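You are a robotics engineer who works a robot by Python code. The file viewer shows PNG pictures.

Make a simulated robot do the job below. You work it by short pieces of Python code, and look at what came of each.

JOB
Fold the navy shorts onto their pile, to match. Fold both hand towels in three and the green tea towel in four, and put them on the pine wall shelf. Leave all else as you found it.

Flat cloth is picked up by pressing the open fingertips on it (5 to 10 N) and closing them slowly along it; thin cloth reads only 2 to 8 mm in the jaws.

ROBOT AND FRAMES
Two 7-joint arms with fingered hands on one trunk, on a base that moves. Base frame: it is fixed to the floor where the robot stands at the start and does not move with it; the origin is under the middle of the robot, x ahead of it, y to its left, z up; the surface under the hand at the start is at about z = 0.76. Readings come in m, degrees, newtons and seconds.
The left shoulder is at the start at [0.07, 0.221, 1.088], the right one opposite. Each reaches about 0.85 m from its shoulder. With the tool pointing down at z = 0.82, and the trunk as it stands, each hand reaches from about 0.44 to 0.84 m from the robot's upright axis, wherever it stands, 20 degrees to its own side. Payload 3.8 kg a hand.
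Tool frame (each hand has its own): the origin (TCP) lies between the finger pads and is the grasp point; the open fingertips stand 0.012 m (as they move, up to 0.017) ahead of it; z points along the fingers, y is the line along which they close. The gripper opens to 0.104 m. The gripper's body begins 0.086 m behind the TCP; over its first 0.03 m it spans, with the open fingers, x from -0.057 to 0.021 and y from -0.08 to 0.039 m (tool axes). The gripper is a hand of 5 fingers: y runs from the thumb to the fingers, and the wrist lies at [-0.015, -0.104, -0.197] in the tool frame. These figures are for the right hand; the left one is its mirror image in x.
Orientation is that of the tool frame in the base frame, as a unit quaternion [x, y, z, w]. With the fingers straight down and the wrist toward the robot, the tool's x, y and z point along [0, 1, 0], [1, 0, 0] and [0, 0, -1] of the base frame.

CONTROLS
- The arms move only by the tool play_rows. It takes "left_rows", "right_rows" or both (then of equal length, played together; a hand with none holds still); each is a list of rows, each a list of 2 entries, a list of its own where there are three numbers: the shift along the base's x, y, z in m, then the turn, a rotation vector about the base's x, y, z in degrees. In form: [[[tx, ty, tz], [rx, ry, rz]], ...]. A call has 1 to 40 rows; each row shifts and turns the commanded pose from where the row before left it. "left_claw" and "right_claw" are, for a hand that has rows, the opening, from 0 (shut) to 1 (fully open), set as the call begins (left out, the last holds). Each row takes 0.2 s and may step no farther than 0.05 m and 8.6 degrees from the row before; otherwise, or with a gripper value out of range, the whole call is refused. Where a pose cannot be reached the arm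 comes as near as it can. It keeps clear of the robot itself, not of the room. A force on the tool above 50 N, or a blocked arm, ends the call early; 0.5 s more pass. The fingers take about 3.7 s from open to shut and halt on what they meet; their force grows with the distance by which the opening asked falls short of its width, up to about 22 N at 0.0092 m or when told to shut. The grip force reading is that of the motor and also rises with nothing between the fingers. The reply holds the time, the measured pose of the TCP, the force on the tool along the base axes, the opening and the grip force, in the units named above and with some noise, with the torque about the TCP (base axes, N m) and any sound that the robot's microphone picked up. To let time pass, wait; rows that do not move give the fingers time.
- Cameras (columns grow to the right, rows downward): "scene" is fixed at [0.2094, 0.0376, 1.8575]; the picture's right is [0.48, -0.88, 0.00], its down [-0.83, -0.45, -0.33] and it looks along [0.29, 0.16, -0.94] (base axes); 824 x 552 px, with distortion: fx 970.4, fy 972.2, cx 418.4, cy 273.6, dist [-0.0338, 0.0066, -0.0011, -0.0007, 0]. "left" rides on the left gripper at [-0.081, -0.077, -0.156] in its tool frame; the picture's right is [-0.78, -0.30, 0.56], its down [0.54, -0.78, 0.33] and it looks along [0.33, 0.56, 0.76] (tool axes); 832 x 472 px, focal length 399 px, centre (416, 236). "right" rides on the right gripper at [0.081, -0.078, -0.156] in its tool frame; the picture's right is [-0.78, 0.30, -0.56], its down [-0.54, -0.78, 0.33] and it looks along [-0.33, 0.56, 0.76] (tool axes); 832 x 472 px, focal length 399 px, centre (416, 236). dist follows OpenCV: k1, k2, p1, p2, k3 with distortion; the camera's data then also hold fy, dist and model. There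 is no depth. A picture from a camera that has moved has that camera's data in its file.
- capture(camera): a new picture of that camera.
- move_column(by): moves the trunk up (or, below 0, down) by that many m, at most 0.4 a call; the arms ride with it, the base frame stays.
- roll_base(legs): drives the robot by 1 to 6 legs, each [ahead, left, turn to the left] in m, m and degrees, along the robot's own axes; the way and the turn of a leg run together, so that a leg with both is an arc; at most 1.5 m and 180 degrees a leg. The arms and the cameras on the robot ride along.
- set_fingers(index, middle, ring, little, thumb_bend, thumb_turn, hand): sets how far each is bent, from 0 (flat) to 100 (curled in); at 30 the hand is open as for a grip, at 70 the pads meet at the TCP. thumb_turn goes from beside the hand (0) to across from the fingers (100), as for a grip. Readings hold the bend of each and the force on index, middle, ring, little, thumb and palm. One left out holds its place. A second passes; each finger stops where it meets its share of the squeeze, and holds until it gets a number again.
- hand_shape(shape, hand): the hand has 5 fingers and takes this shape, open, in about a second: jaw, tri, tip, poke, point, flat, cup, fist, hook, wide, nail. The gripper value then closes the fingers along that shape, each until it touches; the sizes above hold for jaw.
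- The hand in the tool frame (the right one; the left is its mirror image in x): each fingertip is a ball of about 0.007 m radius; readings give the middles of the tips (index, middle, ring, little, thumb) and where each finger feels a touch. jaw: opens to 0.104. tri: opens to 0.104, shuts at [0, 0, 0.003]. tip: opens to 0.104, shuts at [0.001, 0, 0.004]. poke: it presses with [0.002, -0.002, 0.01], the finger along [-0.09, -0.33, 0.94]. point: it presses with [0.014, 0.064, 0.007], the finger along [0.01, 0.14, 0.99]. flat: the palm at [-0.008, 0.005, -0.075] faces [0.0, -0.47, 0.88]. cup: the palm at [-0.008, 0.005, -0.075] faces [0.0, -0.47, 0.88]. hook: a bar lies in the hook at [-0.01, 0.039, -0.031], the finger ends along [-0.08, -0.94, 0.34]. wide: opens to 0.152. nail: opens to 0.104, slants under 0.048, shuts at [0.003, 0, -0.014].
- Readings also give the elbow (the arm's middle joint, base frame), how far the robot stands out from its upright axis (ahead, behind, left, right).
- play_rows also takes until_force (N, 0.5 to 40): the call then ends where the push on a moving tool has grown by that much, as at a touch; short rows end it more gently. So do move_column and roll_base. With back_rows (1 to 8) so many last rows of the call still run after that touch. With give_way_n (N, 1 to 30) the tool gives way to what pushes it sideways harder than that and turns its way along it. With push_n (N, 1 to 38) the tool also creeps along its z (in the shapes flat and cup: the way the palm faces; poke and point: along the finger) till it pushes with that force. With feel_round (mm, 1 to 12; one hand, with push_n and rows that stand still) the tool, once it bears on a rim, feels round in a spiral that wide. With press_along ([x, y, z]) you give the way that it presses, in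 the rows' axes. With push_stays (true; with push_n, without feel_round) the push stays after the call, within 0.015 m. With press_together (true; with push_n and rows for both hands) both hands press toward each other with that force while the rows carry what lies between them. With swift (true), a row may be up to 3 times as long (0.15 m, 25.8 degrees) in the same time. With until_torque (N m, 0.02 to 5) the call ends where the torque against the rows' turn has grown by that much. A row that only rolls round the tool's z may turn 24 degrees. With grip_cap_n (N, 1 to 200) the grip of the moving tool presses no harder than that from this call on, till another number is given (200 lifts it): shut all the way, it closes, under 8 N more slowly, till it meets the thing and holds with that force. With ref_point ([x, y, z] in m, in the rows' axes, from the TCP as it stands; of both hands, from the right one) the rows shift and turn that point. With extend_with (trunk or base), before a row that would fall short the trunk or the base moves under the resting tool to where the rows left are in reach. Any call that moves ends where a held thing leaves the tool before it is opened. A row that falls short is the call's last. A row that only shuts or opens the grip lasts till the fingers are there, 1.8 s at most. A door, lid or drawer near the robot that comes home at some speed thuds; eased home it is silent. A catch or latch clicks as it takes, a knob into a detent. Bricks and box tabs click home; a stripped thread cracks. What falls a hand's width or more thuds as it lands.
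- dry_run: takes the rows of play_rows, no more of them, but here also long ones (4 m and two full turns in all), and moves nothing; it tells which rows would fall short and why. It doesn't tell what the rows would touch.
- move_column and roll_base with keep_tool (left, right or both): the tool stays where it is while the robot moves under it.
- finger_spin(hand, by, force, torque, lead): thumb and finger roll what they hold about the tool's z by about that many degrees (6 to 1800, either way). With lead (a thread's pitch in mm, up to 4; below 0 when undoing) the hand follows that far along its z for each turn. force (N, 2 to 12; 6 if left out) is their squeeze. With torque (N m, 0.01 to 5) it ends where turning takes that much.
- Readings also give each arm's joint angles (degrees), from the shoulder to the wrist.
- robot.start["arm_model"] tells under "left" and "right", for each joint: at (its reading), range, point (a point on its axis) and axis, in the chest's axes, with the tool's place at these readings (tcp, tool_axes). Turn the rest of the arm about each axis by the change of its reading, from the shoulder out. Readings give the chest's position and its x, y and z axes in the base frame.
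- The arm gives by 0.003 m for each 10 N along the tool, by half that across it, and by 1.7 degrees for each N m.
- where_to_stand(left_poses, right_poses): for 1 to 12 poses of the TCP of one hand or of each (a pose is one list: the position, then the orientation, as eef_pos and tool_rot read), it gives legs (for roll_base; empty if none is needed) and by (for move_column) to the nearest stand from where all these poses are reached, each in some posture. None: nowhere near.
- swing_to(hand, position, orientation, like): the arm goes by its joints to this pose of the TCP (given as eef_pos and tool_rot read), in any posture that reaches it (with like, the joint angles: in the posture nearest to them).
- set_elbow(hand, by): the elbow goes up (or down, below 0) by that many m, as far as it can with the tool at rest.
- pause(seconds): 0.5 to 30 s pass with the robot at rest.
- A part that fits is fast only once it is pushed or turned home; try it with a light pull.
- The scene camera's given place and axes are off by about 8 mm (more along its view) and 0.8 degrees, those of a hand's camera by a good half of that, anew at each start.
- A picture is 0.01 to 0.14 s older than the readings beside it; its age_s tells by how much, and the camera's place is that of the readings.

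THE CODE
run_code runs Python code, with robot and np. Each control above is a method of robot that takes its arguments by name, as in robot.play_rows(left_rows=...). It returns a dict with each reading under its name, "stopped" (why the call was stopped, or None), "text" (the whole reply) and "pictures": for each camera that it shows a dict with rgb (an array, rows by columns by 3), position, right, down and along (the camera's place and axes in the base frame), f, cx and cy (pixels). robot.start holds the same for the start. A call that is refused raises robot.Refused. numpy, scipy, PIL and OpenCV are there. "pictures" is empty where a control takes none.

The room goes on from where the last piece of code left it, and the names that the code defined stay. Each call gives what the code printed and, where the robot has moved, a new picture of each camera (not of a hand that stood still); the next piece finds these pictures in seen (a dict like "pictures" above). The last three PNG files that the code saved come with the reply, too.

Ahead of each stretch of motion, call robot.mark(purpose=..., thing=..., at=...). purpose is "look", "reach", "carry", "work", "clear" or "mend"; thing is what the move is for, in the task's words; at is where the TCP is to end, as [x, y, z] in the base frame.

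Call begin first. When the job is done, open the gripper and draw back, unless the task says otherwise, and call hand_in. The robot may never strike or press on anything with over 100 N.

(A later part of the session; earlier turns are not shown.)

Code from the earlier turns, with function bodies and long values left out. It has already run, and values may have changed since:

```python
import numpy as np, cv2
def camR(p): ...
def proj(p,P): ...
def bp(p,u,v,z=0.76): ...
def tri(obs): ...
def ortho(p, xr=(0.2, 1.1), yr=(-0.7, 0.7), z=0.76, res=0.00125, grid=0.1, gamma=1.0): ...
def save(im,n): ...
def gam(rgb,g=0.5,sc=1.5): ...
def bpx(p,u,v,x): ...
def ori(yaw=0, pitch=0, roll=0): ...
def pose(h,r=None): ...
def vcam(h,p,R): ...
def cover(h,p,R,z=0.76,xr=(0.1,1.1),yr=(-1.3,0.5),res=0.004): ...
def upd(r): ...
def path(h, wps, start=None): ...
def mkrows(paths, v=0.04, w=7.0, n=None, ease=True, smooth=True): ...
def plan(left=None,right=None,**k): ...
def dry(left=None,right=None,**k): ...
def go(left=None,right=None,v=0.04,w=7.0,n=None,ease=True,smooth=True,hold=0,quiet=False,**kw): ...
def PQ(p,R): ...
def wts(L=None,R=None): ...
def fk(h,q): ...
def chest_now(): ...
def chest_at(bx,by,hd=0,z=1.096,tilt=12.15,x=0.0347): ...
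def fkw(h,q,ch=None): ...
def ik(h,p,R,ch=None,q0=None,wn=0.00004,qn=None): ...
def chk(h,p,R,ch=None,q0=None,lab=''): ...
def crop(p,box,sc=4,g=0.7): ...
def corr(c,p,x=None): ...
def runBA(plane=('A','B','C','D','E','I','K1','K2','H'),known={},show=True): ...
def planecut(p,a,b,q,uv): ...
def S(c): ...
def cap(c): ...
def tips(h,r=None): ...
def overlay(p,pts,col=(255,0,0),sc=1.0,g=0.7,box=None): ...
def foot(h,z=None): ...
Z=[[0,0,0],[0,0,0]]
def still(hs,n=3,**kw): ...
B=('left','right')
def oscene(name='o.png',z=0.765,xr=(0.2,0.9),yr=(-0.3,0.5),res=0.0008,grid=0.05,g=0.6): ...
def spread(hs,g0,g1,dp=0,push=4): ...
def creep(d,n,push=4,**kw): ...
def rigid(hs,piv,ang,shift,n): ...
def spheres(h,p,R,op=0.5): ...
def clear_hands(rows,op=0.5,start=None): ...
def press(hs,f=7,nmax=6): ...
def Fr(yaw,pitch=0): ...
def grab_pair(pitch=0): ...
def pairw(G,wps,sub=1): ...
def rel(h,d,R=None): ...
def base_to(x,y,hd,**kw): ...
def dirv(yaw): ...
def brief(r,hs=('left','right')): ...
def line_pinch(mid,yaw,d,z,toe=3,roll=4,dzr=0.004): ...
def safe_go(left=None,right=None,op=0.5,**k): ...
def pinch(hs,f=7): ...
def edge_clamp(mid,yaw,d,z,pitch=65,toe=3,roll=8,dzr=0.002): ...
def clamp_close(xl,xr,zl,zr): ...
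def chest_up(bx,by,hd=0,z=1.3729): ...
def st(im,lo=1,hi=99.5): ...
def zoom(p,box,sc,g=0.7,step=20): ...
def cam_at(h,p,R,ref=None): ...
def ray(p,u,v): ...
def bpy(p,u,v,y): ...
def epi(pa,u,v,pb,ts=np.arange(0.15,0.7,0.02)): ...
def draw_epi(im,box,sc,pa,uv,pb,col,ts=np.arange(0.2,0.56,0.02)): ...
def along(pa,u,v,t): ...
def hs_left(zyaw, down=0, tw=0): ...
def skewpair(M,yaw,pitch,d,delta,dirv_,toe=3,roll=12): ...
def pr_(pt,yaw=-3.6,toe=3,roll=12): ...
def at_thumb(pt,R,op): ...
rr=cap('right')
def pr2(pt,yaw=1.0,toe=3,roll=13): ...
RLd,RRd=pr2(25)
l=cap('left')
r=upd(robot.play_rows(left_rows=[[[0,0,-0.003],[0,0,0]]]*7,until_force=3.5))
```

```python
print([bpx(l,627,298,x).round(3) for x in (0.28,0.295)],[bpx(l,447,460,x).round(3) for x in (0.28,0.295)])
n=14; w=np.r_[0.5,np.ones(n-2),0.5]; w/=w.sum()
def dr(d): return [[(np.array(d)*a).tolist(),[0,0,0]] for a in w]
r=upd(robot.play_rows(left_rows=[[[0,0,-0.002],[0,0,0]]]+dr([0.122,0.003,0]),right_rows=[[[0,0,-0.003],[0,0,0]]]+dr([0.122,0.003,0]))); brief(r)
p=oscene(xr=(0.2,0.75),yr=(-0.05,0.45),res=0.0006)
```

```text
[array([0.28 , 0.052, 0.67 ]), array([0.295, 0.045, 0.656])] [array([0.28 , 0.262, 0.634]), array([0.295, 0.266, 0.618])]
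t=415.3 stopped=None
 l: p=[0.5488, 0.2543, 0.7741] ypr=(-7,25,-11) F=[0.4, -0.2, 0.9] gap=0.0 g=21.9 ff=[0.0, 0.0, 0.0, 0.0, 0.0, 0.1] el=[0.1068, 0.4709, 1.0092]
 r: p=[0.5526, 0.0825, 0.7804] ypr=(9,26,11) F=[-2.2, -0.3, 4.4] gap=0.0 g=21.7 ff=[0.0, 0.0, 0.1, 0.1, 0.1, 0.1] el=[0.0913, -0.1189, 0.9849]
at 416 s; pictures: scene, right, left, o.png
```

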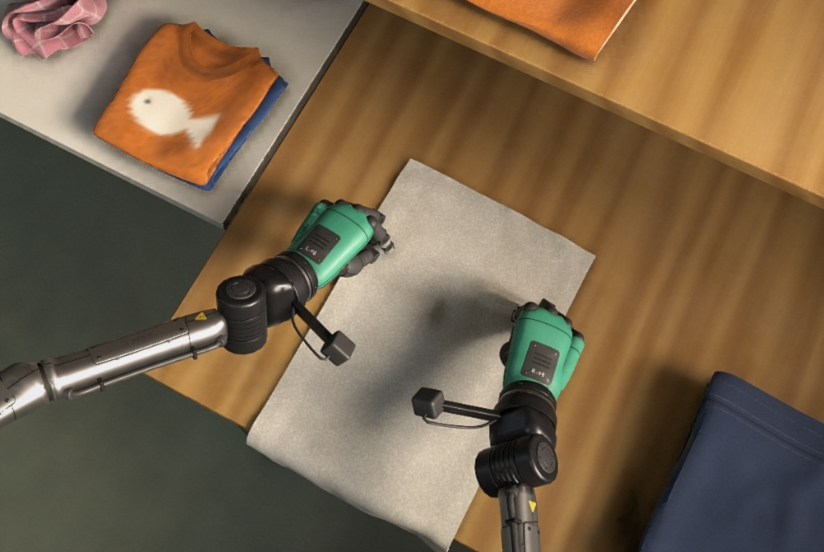

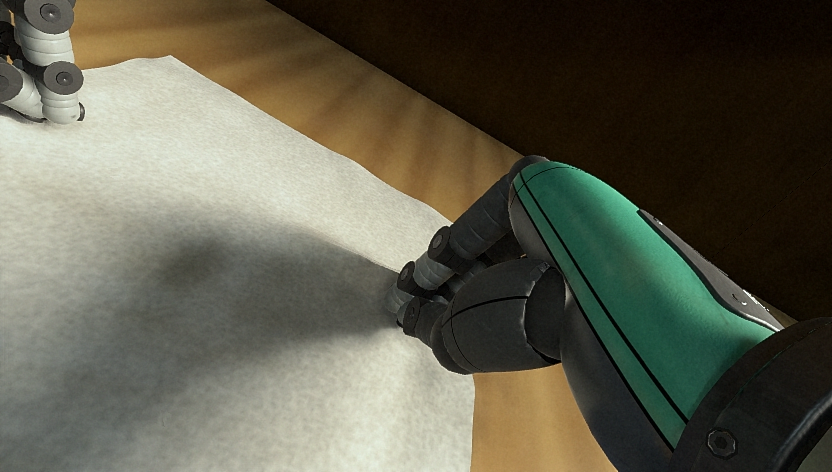

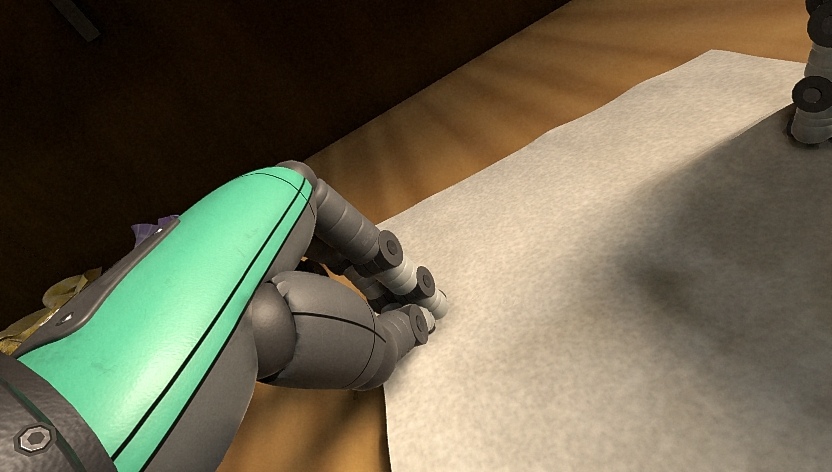

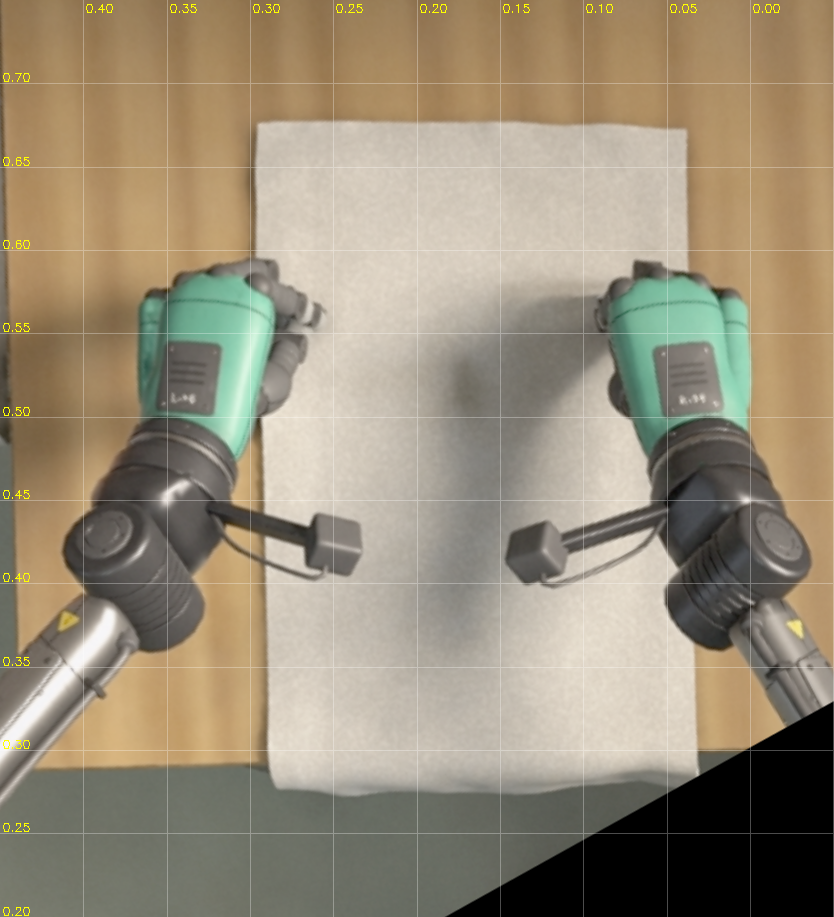

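```python
d=[[0.005,0,0],[0,0,0]]
r=upd(robot.play_rows(left_rows=[[[0.005,0,-0.0004],[0,0,0]]]*3,right_rows=[d]*3))
r=upd(robot.play_rows(left_rows=[[[0,0,0.002],[0,0,0]]]*2,right_rows=[[[0,0,0.002],[0,0,0]]]*2,left_claw=0.2,right_claw=0.2)); brief(r)
def ec(M,yaw,pitch,d=0.195,roll=8): return edge_clamp(M[:2],yaw,d,M[2],pitch=pitch,roll=roll,dzr=0.001)
W=[ec([0.555,0.167,0.82],1,27,0.18,11),ec([0.40,0.164,0.855],1,38),ec([0.27,0.162,0.825],1.5,64),ec([0.24,0.161,0.765],1.8,82)]
robot.mark(purpose='reach',thing='grey hand towel, near corners',at=[0.24,0.258,0.765])
r=safe_go([a for a,b in W],[b for a,b in W],op=0.6,v=0.035,left_claw=0.65,right_claw=0.65)
p=oscene(xr=(0.2,0.75),yr=(-0.05,0.45),res=0.0006); l=cap('left'); rr=cap('right')
```

```text
t=419.8 stopped=None
 l: p=[0.5655, 0.2549, 0.7768] ypr=(-7,25,-11) F=[1.2, 0.6, 2.0] gap=0.0179 g=0.0 ff=[0.0, 0.0, 0.0, 0.0, 0.0, 0.0] el=[0.1118, 0.45, 1.0121]
 r: p=[0.5679, 0.0827, 0.7836] ypr=(10,26,11) F=[0.8, -0.9, 3.0] gap=0.0182 g=0.0 ff=[0.0, 0.0, 0.0, 0.0, 0.1, 0.1] el=[0.1, -0.1001, 0.9941]
hand-hand min 0.026 (row 13), shelf min 0.223 (row 2)
t=424.2 stopped=None
 l: p=[0.2364, 0.2576, 0.7647] ypr=(-6,82,2) F=[0.1, 0.0, 0.4] gap=0.0692 g=0.1 ff=[0.1, 0.1, 0.0, 0.0, 0.0, 0.0] el=[0.0048, 0.5521, 0.9]
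 r: p=[0.2434, 0.0627, 0.7639] ypr=(10,81,-2) F=[0.2, -0.6, -0.5] gap=0.0663 g=0.1 ff=[0.1, 0.1, 0.0, 0.0, 0.0, 0.1] el=[-0.0871, -0.226, 0.885]
at 424 s; pictures: scene, right, left, o.png
```

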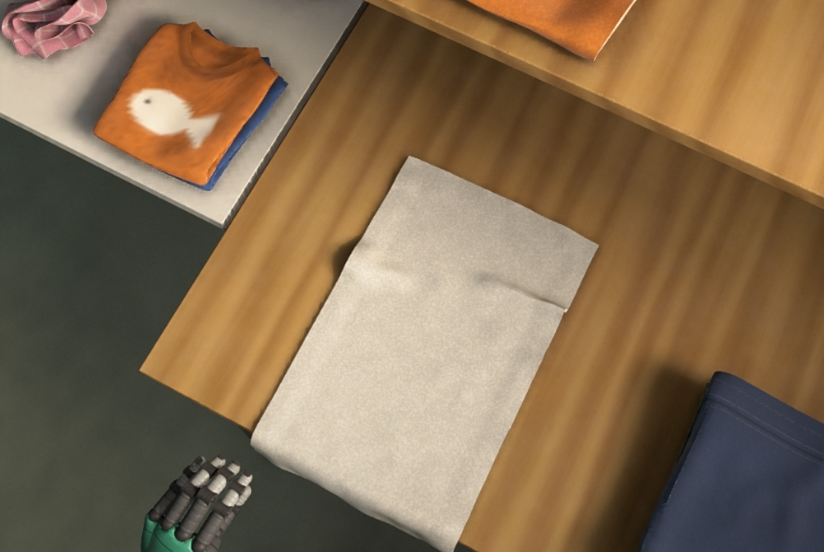

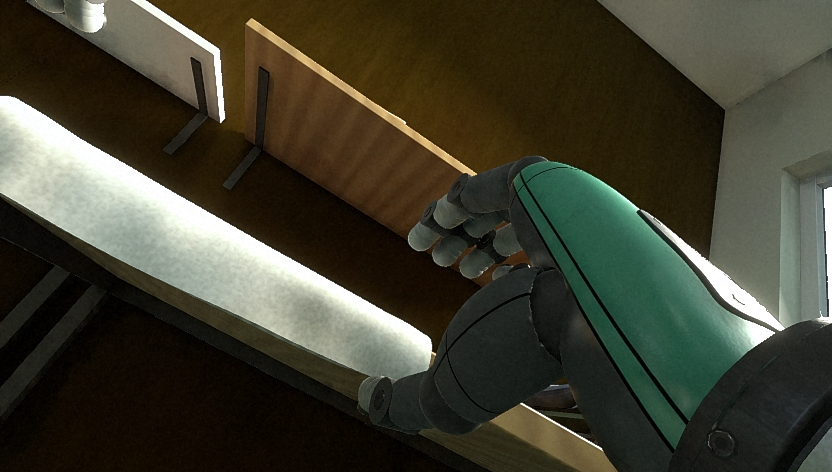

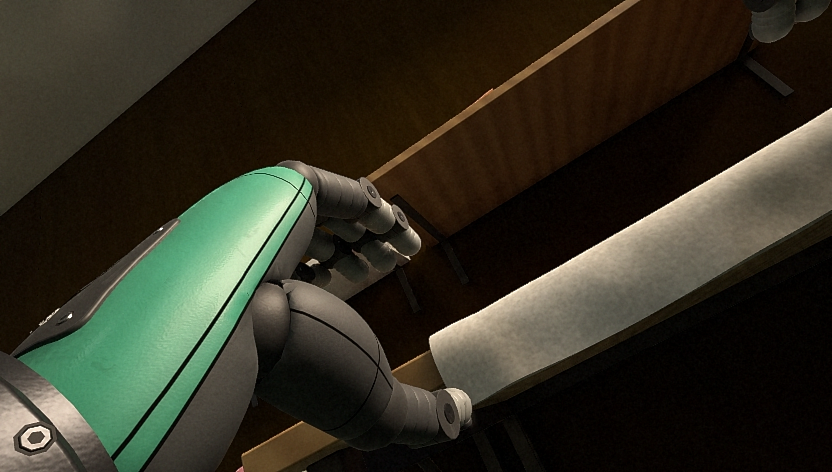

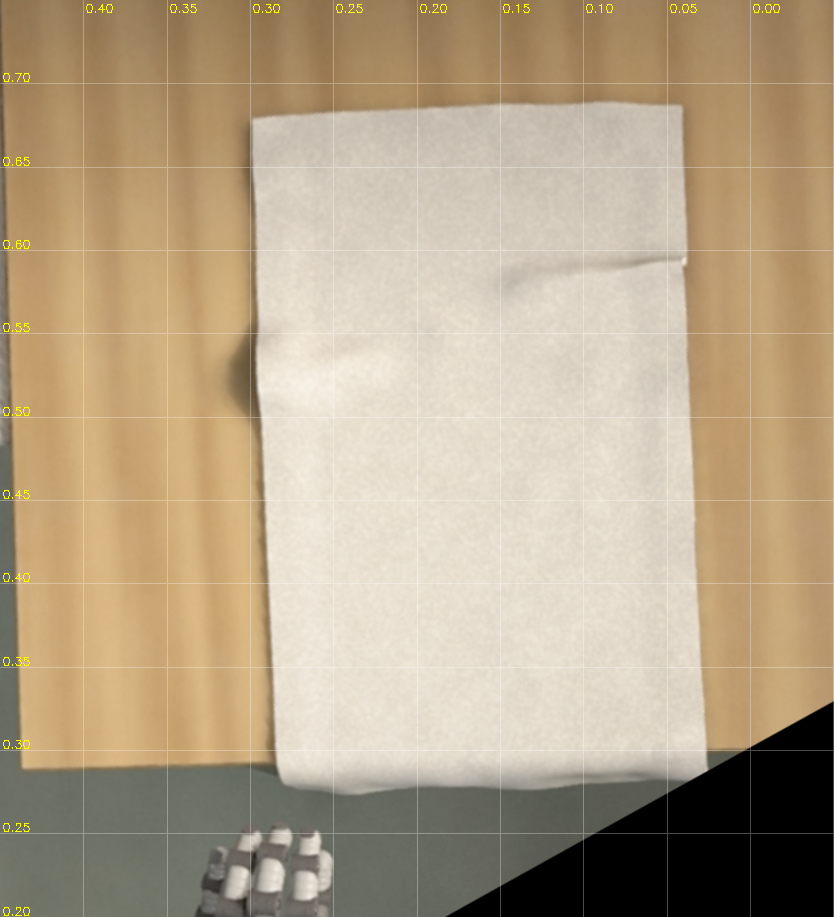

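```python
save(np.vstack([zoom(l,(400,100,832,440),2),zoom(rr,(0,80,432,420),2)]),'c.png')
print([bpx(l,u,v,0.279).round(3) for u,v in((474,405),(560,360),(700,285),(830,210))])
print([bpx(rr,u,v,0.282).round(3) for u,v in((10,197),(110,255),(250,322),(360,372))])
print(bpx(l,430,338,0.288).round(3),bpx(rr,431,340,0.295).round(3)); print(tips('left')[4],tips('right')[4])
```

```text
[array([0.279, 0.264, 0.722]), array([0.279, 0.214, 0.722]), array([0.279, 0.142, 0.723]), array([0.279, 0.083, 0.726])]
[array([0.282, 0.241, 0.725]), array([0.282, 0.194, 0.722]), array([0.282, 0.125, 0.725]), array([0.282, 0.064, 0.728])]
[0.288 0.274 0.766] [0.295 0.03  0.764]
[0.23351822 0.26006142 0.7230724 ] [0.24017501 0.06096576 0.72205252]
at 424 s; pictures: c.png
```

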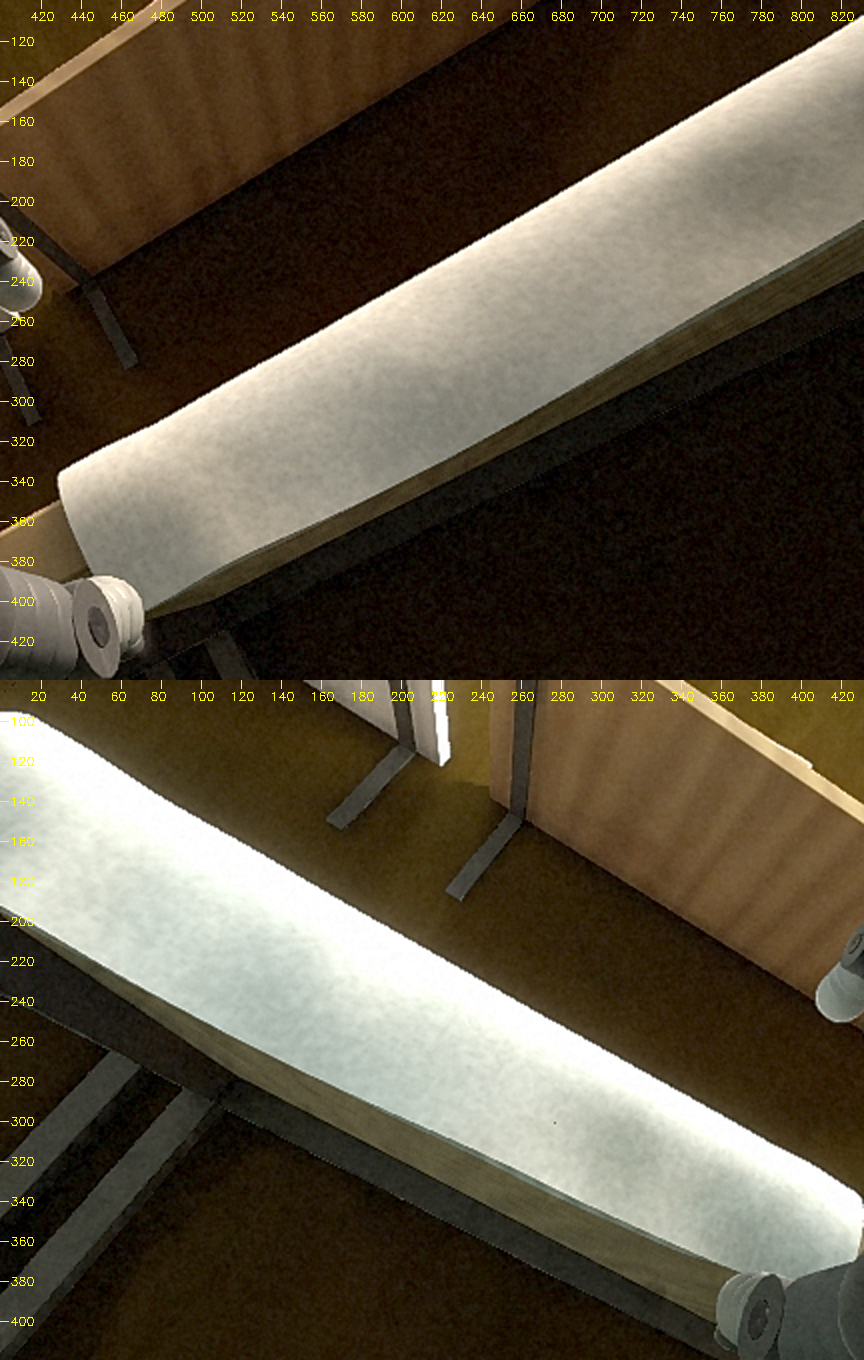

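```python
robot.mark(purpose='reach',thing='grey hand towel, near corners',at=[0.258,0.249,0.765])
r=safe_go([([0.255,0.251,0.748],None),([0.298,0.249,0.747],None)],[([0.26,0.061,0.749],None),([0.302,0.060,0.75],None)],op=0.65,v=0.02)
print(tips('left')[4],tips('right')[4])
l=cap('left'); rr=cap('right'); save(np.vstack([zoom(l,(300,200,700,472),2),zoom(rr,(130,200,530,472),2)]),'c.png')
```

```text
hand-hand min 0.021 (row 4), shelf min 0.464 (row 4)
t=426.3 stopped=None
 l: p=[0.2982, 0.249, 0.7471] ypr=(-6,82,2) F=[0.2, 0.2, 0.0] gap=0.0692 g=0.1 ff=[0.1, 0.0, 0.0, 0.1, 0.0, 0.0] el=[0.02, 0.5228, 0.8949]
 r: p=[0.3015, 0.0605, 0.7495] ypr=(10,82,-2) F=[-0.2, -0.8, -0.4] gap=0.0663 g=0.0 ff=[0.1, 0.1, 0.0, 0.0, 0.0, 0.0] el=[-0.0619, -0.202, 0.875]
[0.29524017 0.25154916 0.70548316] [0.2985647  0.05883413 0.70762842]
at 426 s; pictures: scene, right, left, c.png
```

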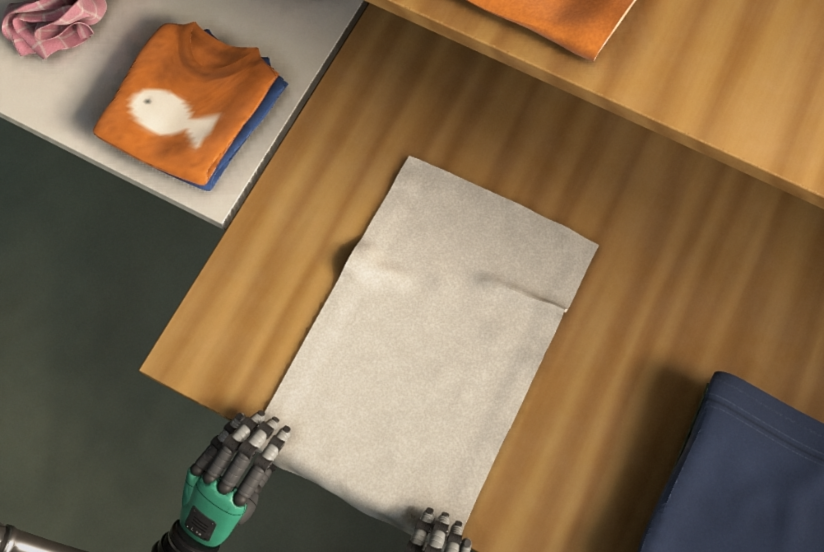

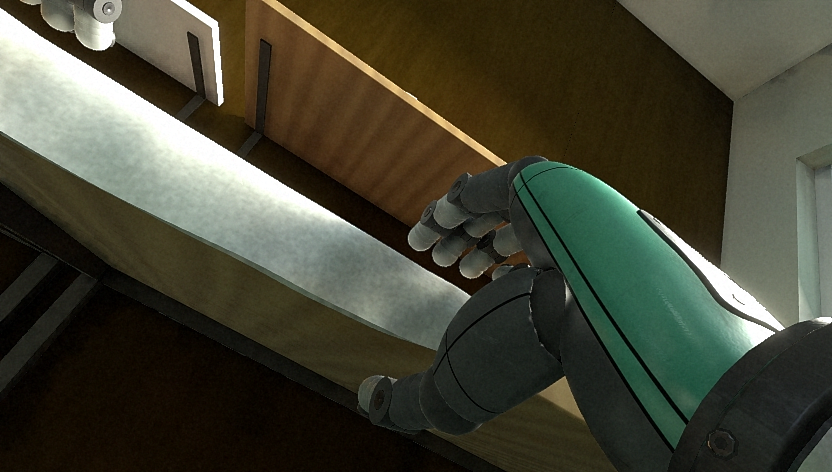

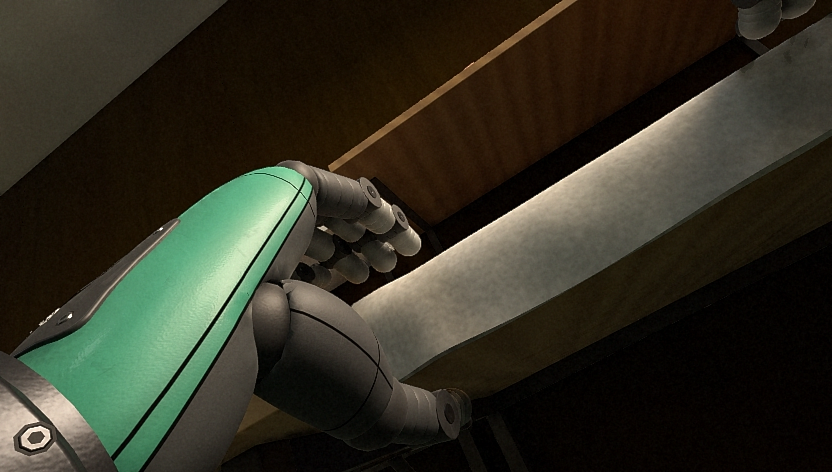

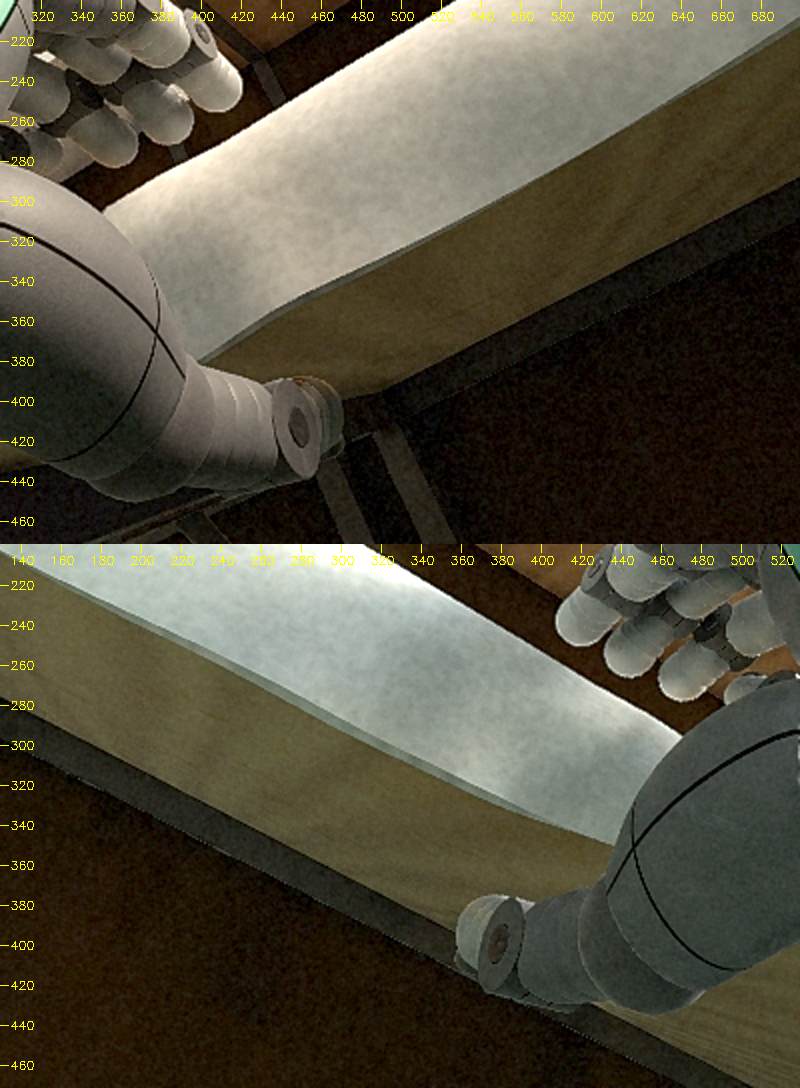

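```python
r=upd(robot.play_rows(left_rows=[[[0,0,0.006],[0,0,0]]]*2,right_rows=[[[0.001,0,0.007],[0,0,0]]]*2))
wx=np.array([3,5,5,5,4,4,3,3,2,1,0,0,0,0],float); wx/=wx.sum(); wz=np.array([1,1,1,1,1,1,1,1,1,1,0,0,0,0],float); wz/=wz.sum()
out={}
for h,x,z in (('left',0.261,0.766),('right',0.269,0.767)):
    p_=pose(h)[0]; out[h+'_rows']=[[[float((x-p_[0])*a),0,float((z-p_[2])*b)],[0,0,0]] for a,b in zip(wx,wz)]
r=upd(robot.play_rows(**out,left_claw=0,right_claw=0)); brief(r)
p=oscene(xr=(0.2,0.75),yr=(-0.05,0.45),res=0.0006)
```

```text
t=430.5 stopped=None
 l: p=[0.2609, 0.2494, 0.7655] ypr=(-6,82,2) F=[0.5, -0.2, 0.4] gap=0.0 g=21.9 ff=[0.0, 0.0, 0.0, 0.0, 0.0, 0.0] el=[0.0111, 0.5431, 0.8989]
 r: p=[0.2683, 0.0604, 0.7677] ypr=(10,82,-2) F=[0.3, -0.5, -0.1] gap=0.0 g=22.3 ff=[0.1, 0.0, 0.1, 0.0, 0.0, 0.1] el=[-0.0762, -0.2221, 0.8861]
at 431 s; pictures: scene, right, left, o.png
```

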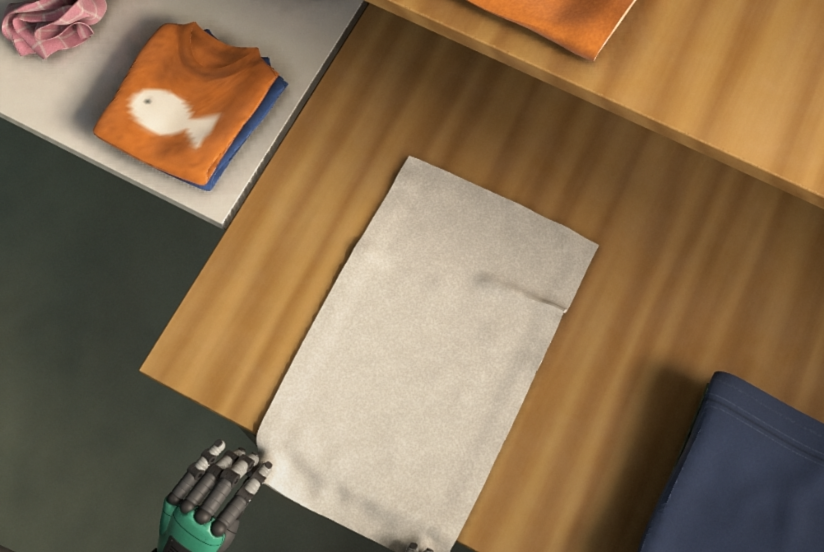

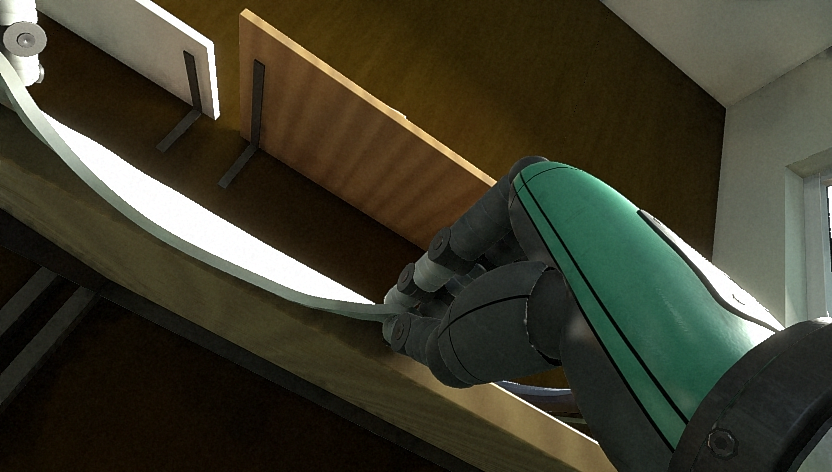

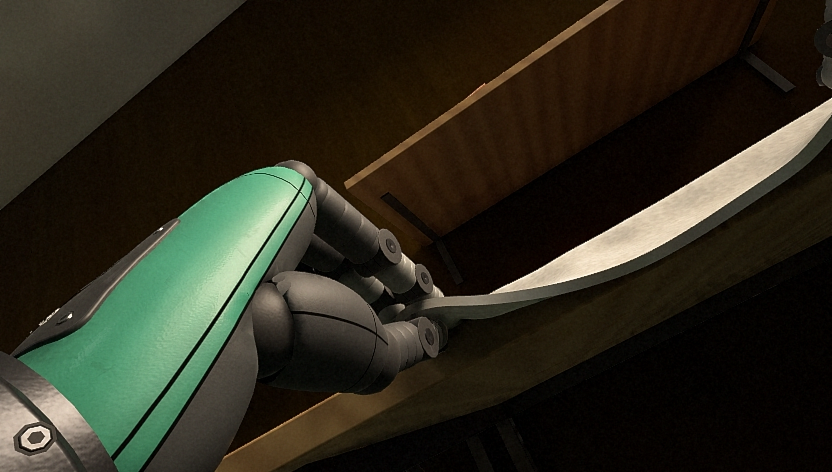

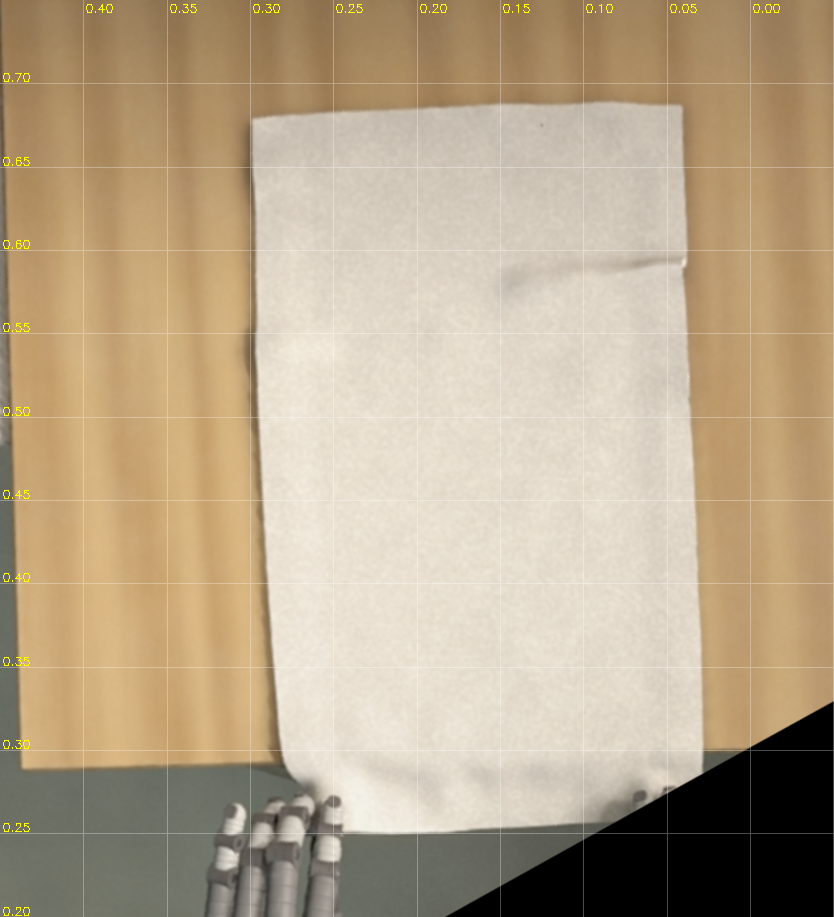

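```python
G=grab_pair(82); print({h:G[h][0].round(4) for h in B})
W=[([0.252,0.155,0.81],2,72,0.002),([0.25,0.155,0.90],2,55,0.003),([0.258,0.155,0.975],2,45,0.003)]
Lw,Rw=pairw(G,W)
robot.mark(purpose='work',thing='grey hand towel: fold the near third over',at=[0.38,0.25,0.79])
r=safe_go(Lw,Rw,op=0,v=0.022)
p=oscene(xr=(0.2,0.75),yr=(-0.05,0.45),res=0.0006)
```

```text
pair [0.265 0.155 0.767] 2.2 0.1892
{'left': array([-0.0011,  0.0946, -0.0002]), 'right': array([ 0.0011, -0.0946,  0.0002])}
hand-hand min 0.021 (row 0), shelf min 0.370 (row 10)
Traceback (most recent call last):
  File "code150", line 5, in <module>
    r=safe_go(Lw,Rw,op=0,v=0.022)
  File "code73", line 6, in safe_go
    if 'every row' not in d['text']: raise RuntimeError('NOT MOVED: '+d['text'].split('\n')[0])
                                     ^^^^^^^^^^^^^^^^^^^^^^^^^^^^^^^^^^^^^^^^^^^^^^^^^^^^^^^^^^
RuntimeError: NOT MOVED: left hand would fall short: row 10 (row 10: joint 4 at its end (1 is at the shoulder); short by 0.008 m and 1.0 degrees; the last pose is in reach with the trunk moved by 0.05 m; with extend_with the robot looks for a place from which the rows are in reach)
at 431 s; pictures: scene
```

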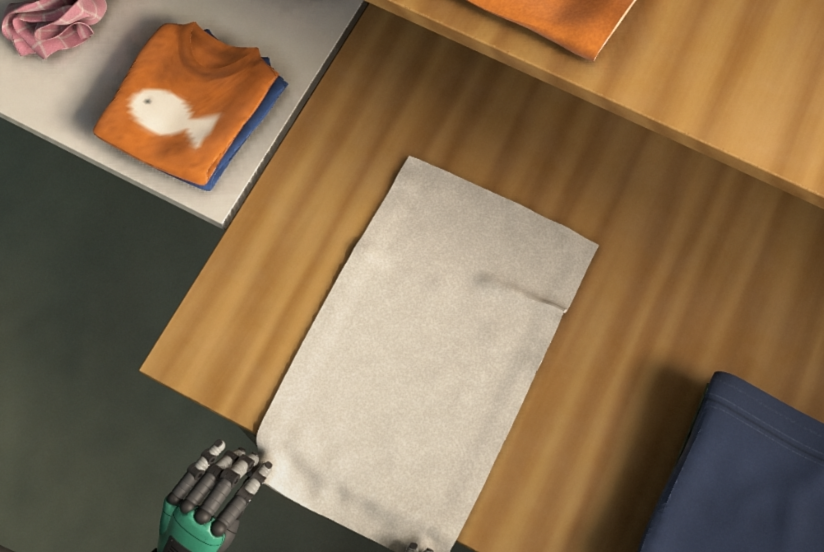

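```python
W=[([0.256,0.155,0.81],2,72,0.002),([0.262,0.155,0.90],2,55,0.003),([0.282,0.156,0.995],2,45,0.003)]
Lw,Rw=pairw(G,W)
r=safe_go(Lw,Rw,op=0,v=0.022)
p=oscene(xr=(0.2,0.75),yr=(-0.05,0.45),res=0.0006)
```

```text
hand-hand min 0.021 (row 0), shelf min 0.342 (row 11)
t=433.7 stopped=None
 l: p=[0.2772, 0.2521, 0.9946] ypr=(-6,45,-4) F=[0.1, -0.1, 0.0] gap=0.0 g=21.6 ff=[0.1, 0.1, 0.0, 0.1, 0.0, 0.1] el=[0.0289, 0.6211, 1.0391]
 r: p=[0.2865, 0.0606, 0.9959] ypr=(10,45,3) F=[0.0, -0.7, -0.8] gap=0.0 g=22.3 ff=[0.0, 0.1, 0.1, 0.0, 0.1, 0.1] el=[-0.0531, -0.2909, 1.0151]
at 434 s; pictures: scene, right, left, o.png
```

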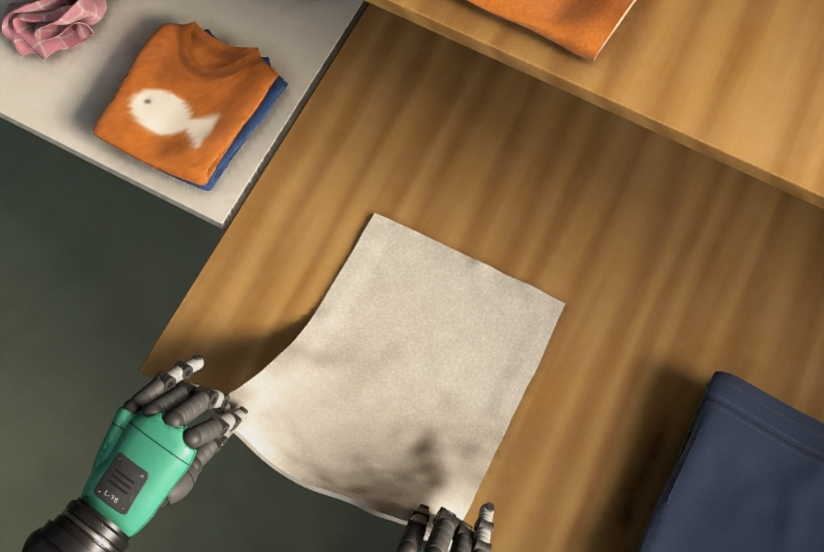

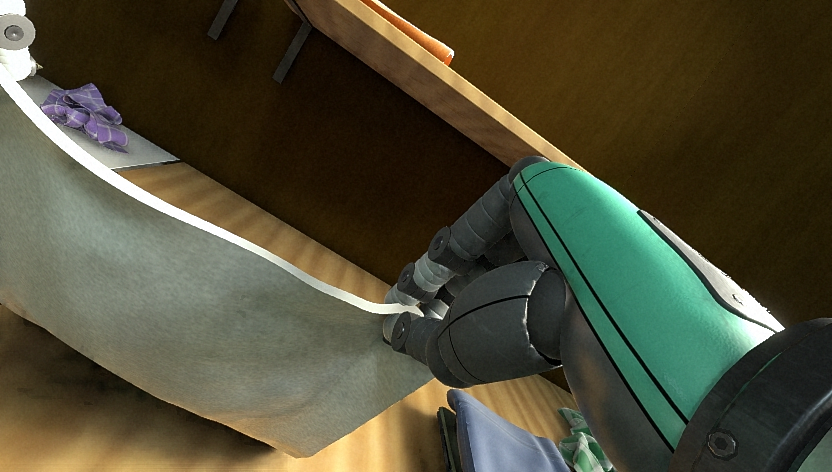

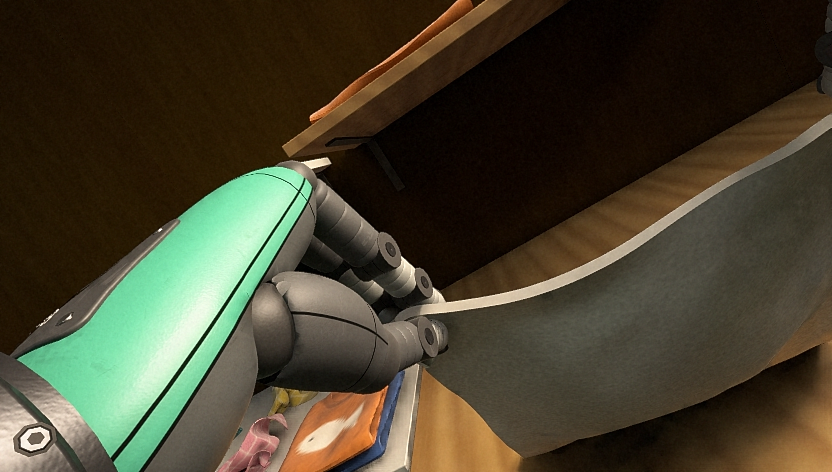

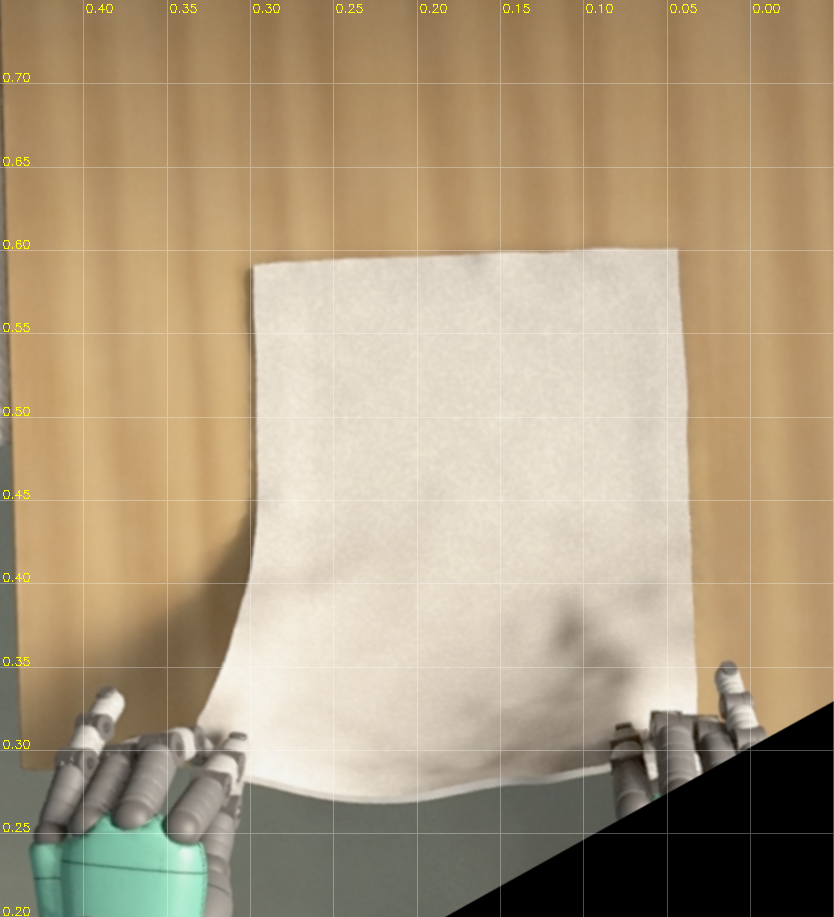

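```python
W=[([0.283,0.156,1.028],2,45,0.007)]
Lw,Rw=pairw(G,W); r=safe_go(Lw,Rw,op=0,v=0.015,quiet=True)
p=cap('scene')
def far_edge(p,ys=(0.08,0.17,0.26),xr=(0.5,0.7),z=0.765):
    out=[]
    for y in ys:
        xs=np.arange(xr[0],xr[1],0.0005); uv=proj(p,np.stack([xs,np.full_like(xs,y),np.full_like(xs,z)],-1)).astype(np.float32)
        c=cv2.remap(np.ascontiguousarray(p['rgb']),uv[None,:,0],uv[None,:,1],cv2.INTER_LINEAR)[0].astype(float)
        s=(c[:,0]-c[:,2])/c.sum(1); s=np.convolve(s,np.ones(5)/5,'same'); k=np.argmax((s[10:-6]-s[6:-10]))+8; out.append(round(xs[k],4))
    return out
E3=far_edge(p); print(E3)
xe=np.mean(E3); xa=xe-0.295; xt=xe-0.157-0.018
print(xa,xt)
W=[([0.275,0.156,0.96],2,40,0.007),([0.265,0.156,0.905],2,33,0.007),([xa+0.012,0.157,0.884],2,28,0.007),([xa+0.055,0.158,0.868],2,21,0.007),([xa+0.095,0.160,0.835],2,13,0.007),([xt-0.005,0.161,0.796],2,5,0.007)]
Lw,Rw=pairw(G,W); r=safe_go(Lw,Rw,op=0,v=0.022,w=5)
p=oscene(xr=(0.2,0.7),yr=(-0.05,0.45),res=0.0006)
```

```text
hand-hand min 0.025 (row 0), shelf min 0.334 (row 3)
[np.float64(0.5695), np.float64(0.5655), np.float64(0.5615)]
0.2705 0.39049999999999996
hand-hand min 0.027 (row 0), shelf min 0.314 (row 11)
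t=439.3 stopped=None
 l: p=[0.3804, 0.2581, 0.7957] ypr=(-2,5,-8) F=[-0.3, -0.7, 0.2] gap=0.0 g=22.3 ff=[0.1, 0.1, 0.0, 0.1, 0.0, 0.0] el=[0.0671, 0.5681, 1.0142]
 r: p=[0.3895, 0.0634, 0.7966] ypr=(6,5,7) F=[0.2, 0.2, -0.3] gap=0.0 g=21.8 ff=[0.0, 0.1, 0.1, 0.1, 0.0, 0.0] el=[0.0329, -0.2131, 0.976]
at 439 s; pictures: scene, right, left, o.png
```

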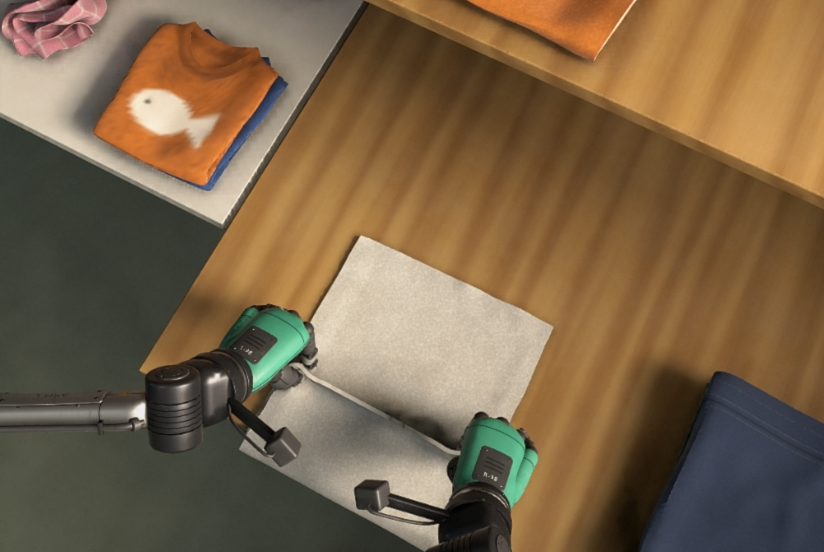

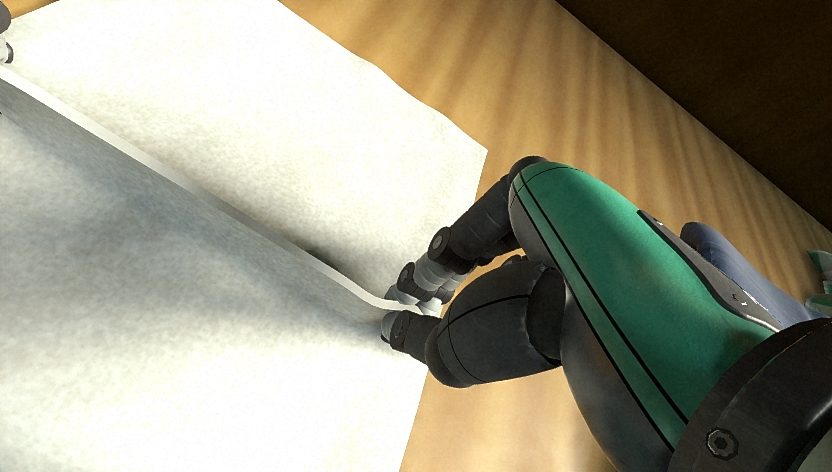

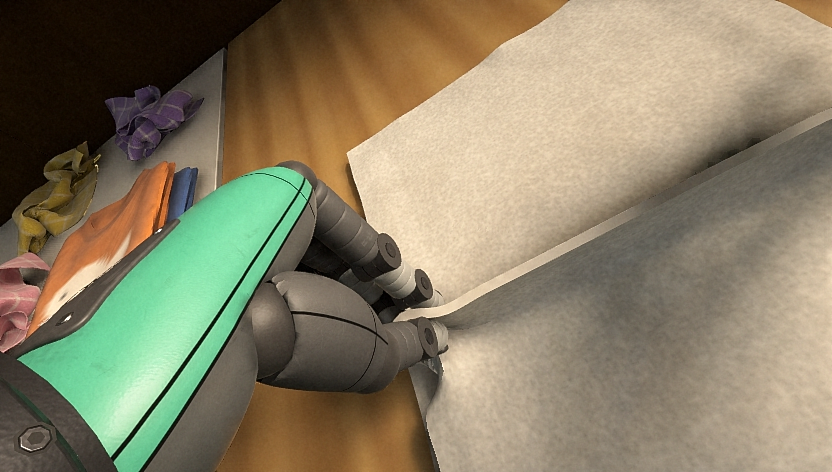

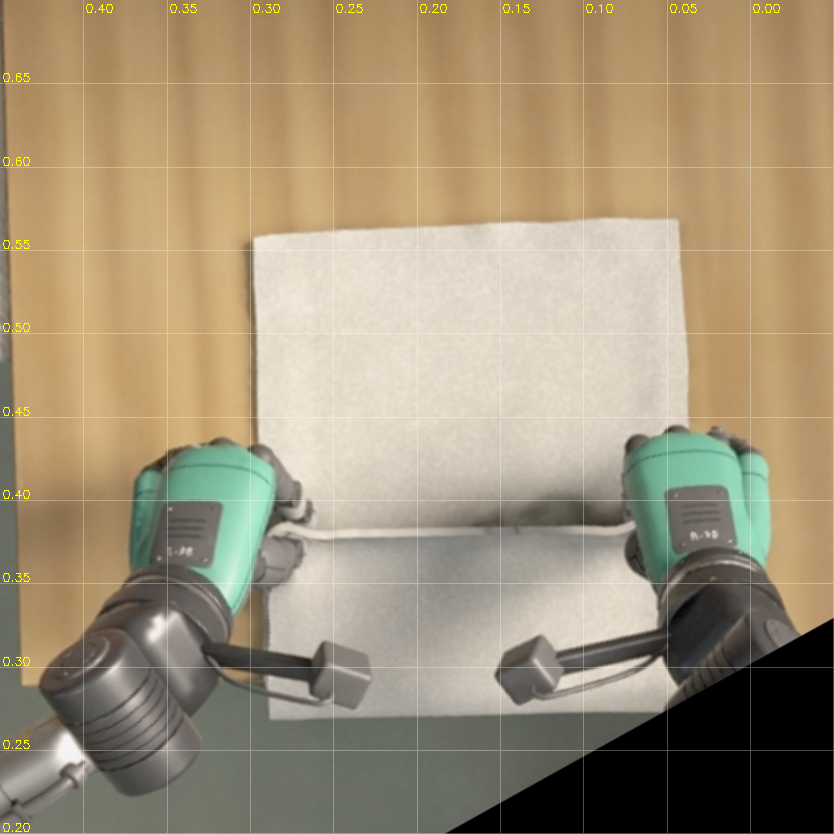

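```python
save(zoom(cap('left'),(340,260,520,472),4),'c.png')
Lw,Rw=pairw(G,[([0.389,0.161,0.788],2,2,0.007)])
r=go(Lw,Rw,v=0.008,w=3,quiet=True)
robot.mark(purpose='clear',thing='grey hand towel: let go of the flap',at=[0.39,0.16,0.83])
r=still(B,4,left_claw=0.3,right_claw=0.3)
Lw,Rw=pairw(G,[([0.396,0.161,0.825],2,4,0.007),([0.36,0.161,0.85],2,25,0.007),([0.27,0.16,0.82],2,62,0.007),([0.245,0.16,0.765],2,82,0.007)])
robot.mark(purpose='reach',thing='grey hand towel: the fold at the table edge',at=[0.245,0.16,0.765])
r=safe_go(Lw,Rw,op=0.65,v=0.03,left_claw=0.65,right_claw=0.65)
p=oscene(xr=(0.2,0.7),yr=(-0.05,0.45),res=0.0006)
```

```text
t=441.7 stopped=None
 l: p=[0.3844, 0.2598, 0.7878] ypr=(-2,2,-8) F=[0.1, -0.3, 0.4] gap=0.033 g=0.1 ff=[0.1, 0.0, 0.0, 0.0, 0.0, 0.0] el=[0.071, 0.5619, 1.0131]
 r: p=[0.3938, 0.0624, 0.7877] ypr=(5,2,8) F=[-0.1, -0.4, -0.3] gap=0.0317 g=0.0 ff=[0.0, 0.1, 0.0, 0.1, 0.0, 0.1] el=[0.0401, -0.2051, 0.9759]
hand-hand min 0.028 (row 6), shelf min 0.286 (row 2)
t=445.1 stopped=None
 l: p=[0.2412, 0.2577, 0.7638] ypr=(-7,82,2) F=[-0.4, 0.2, 0.3] gap=0.0668 g=0.1 ff=[0.0, 0.1, 0.1, 0.1, 0.0, 0.0] el=[-0.009, 0.5561, 0.892]
 r: p=[0.2476, 0.0622, 0.766] ypr=(10,82,-1) F=[0.0, -0.7, 0.1] gap=0.066 g=0.0 ff=[0.0, 0.1, 0.0, 0.1, 0.0, 0.1] el=[-0.1018, -0.2219, 0.876]
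at 445 s; pictures: scene, right, left, c.png, o.png
```

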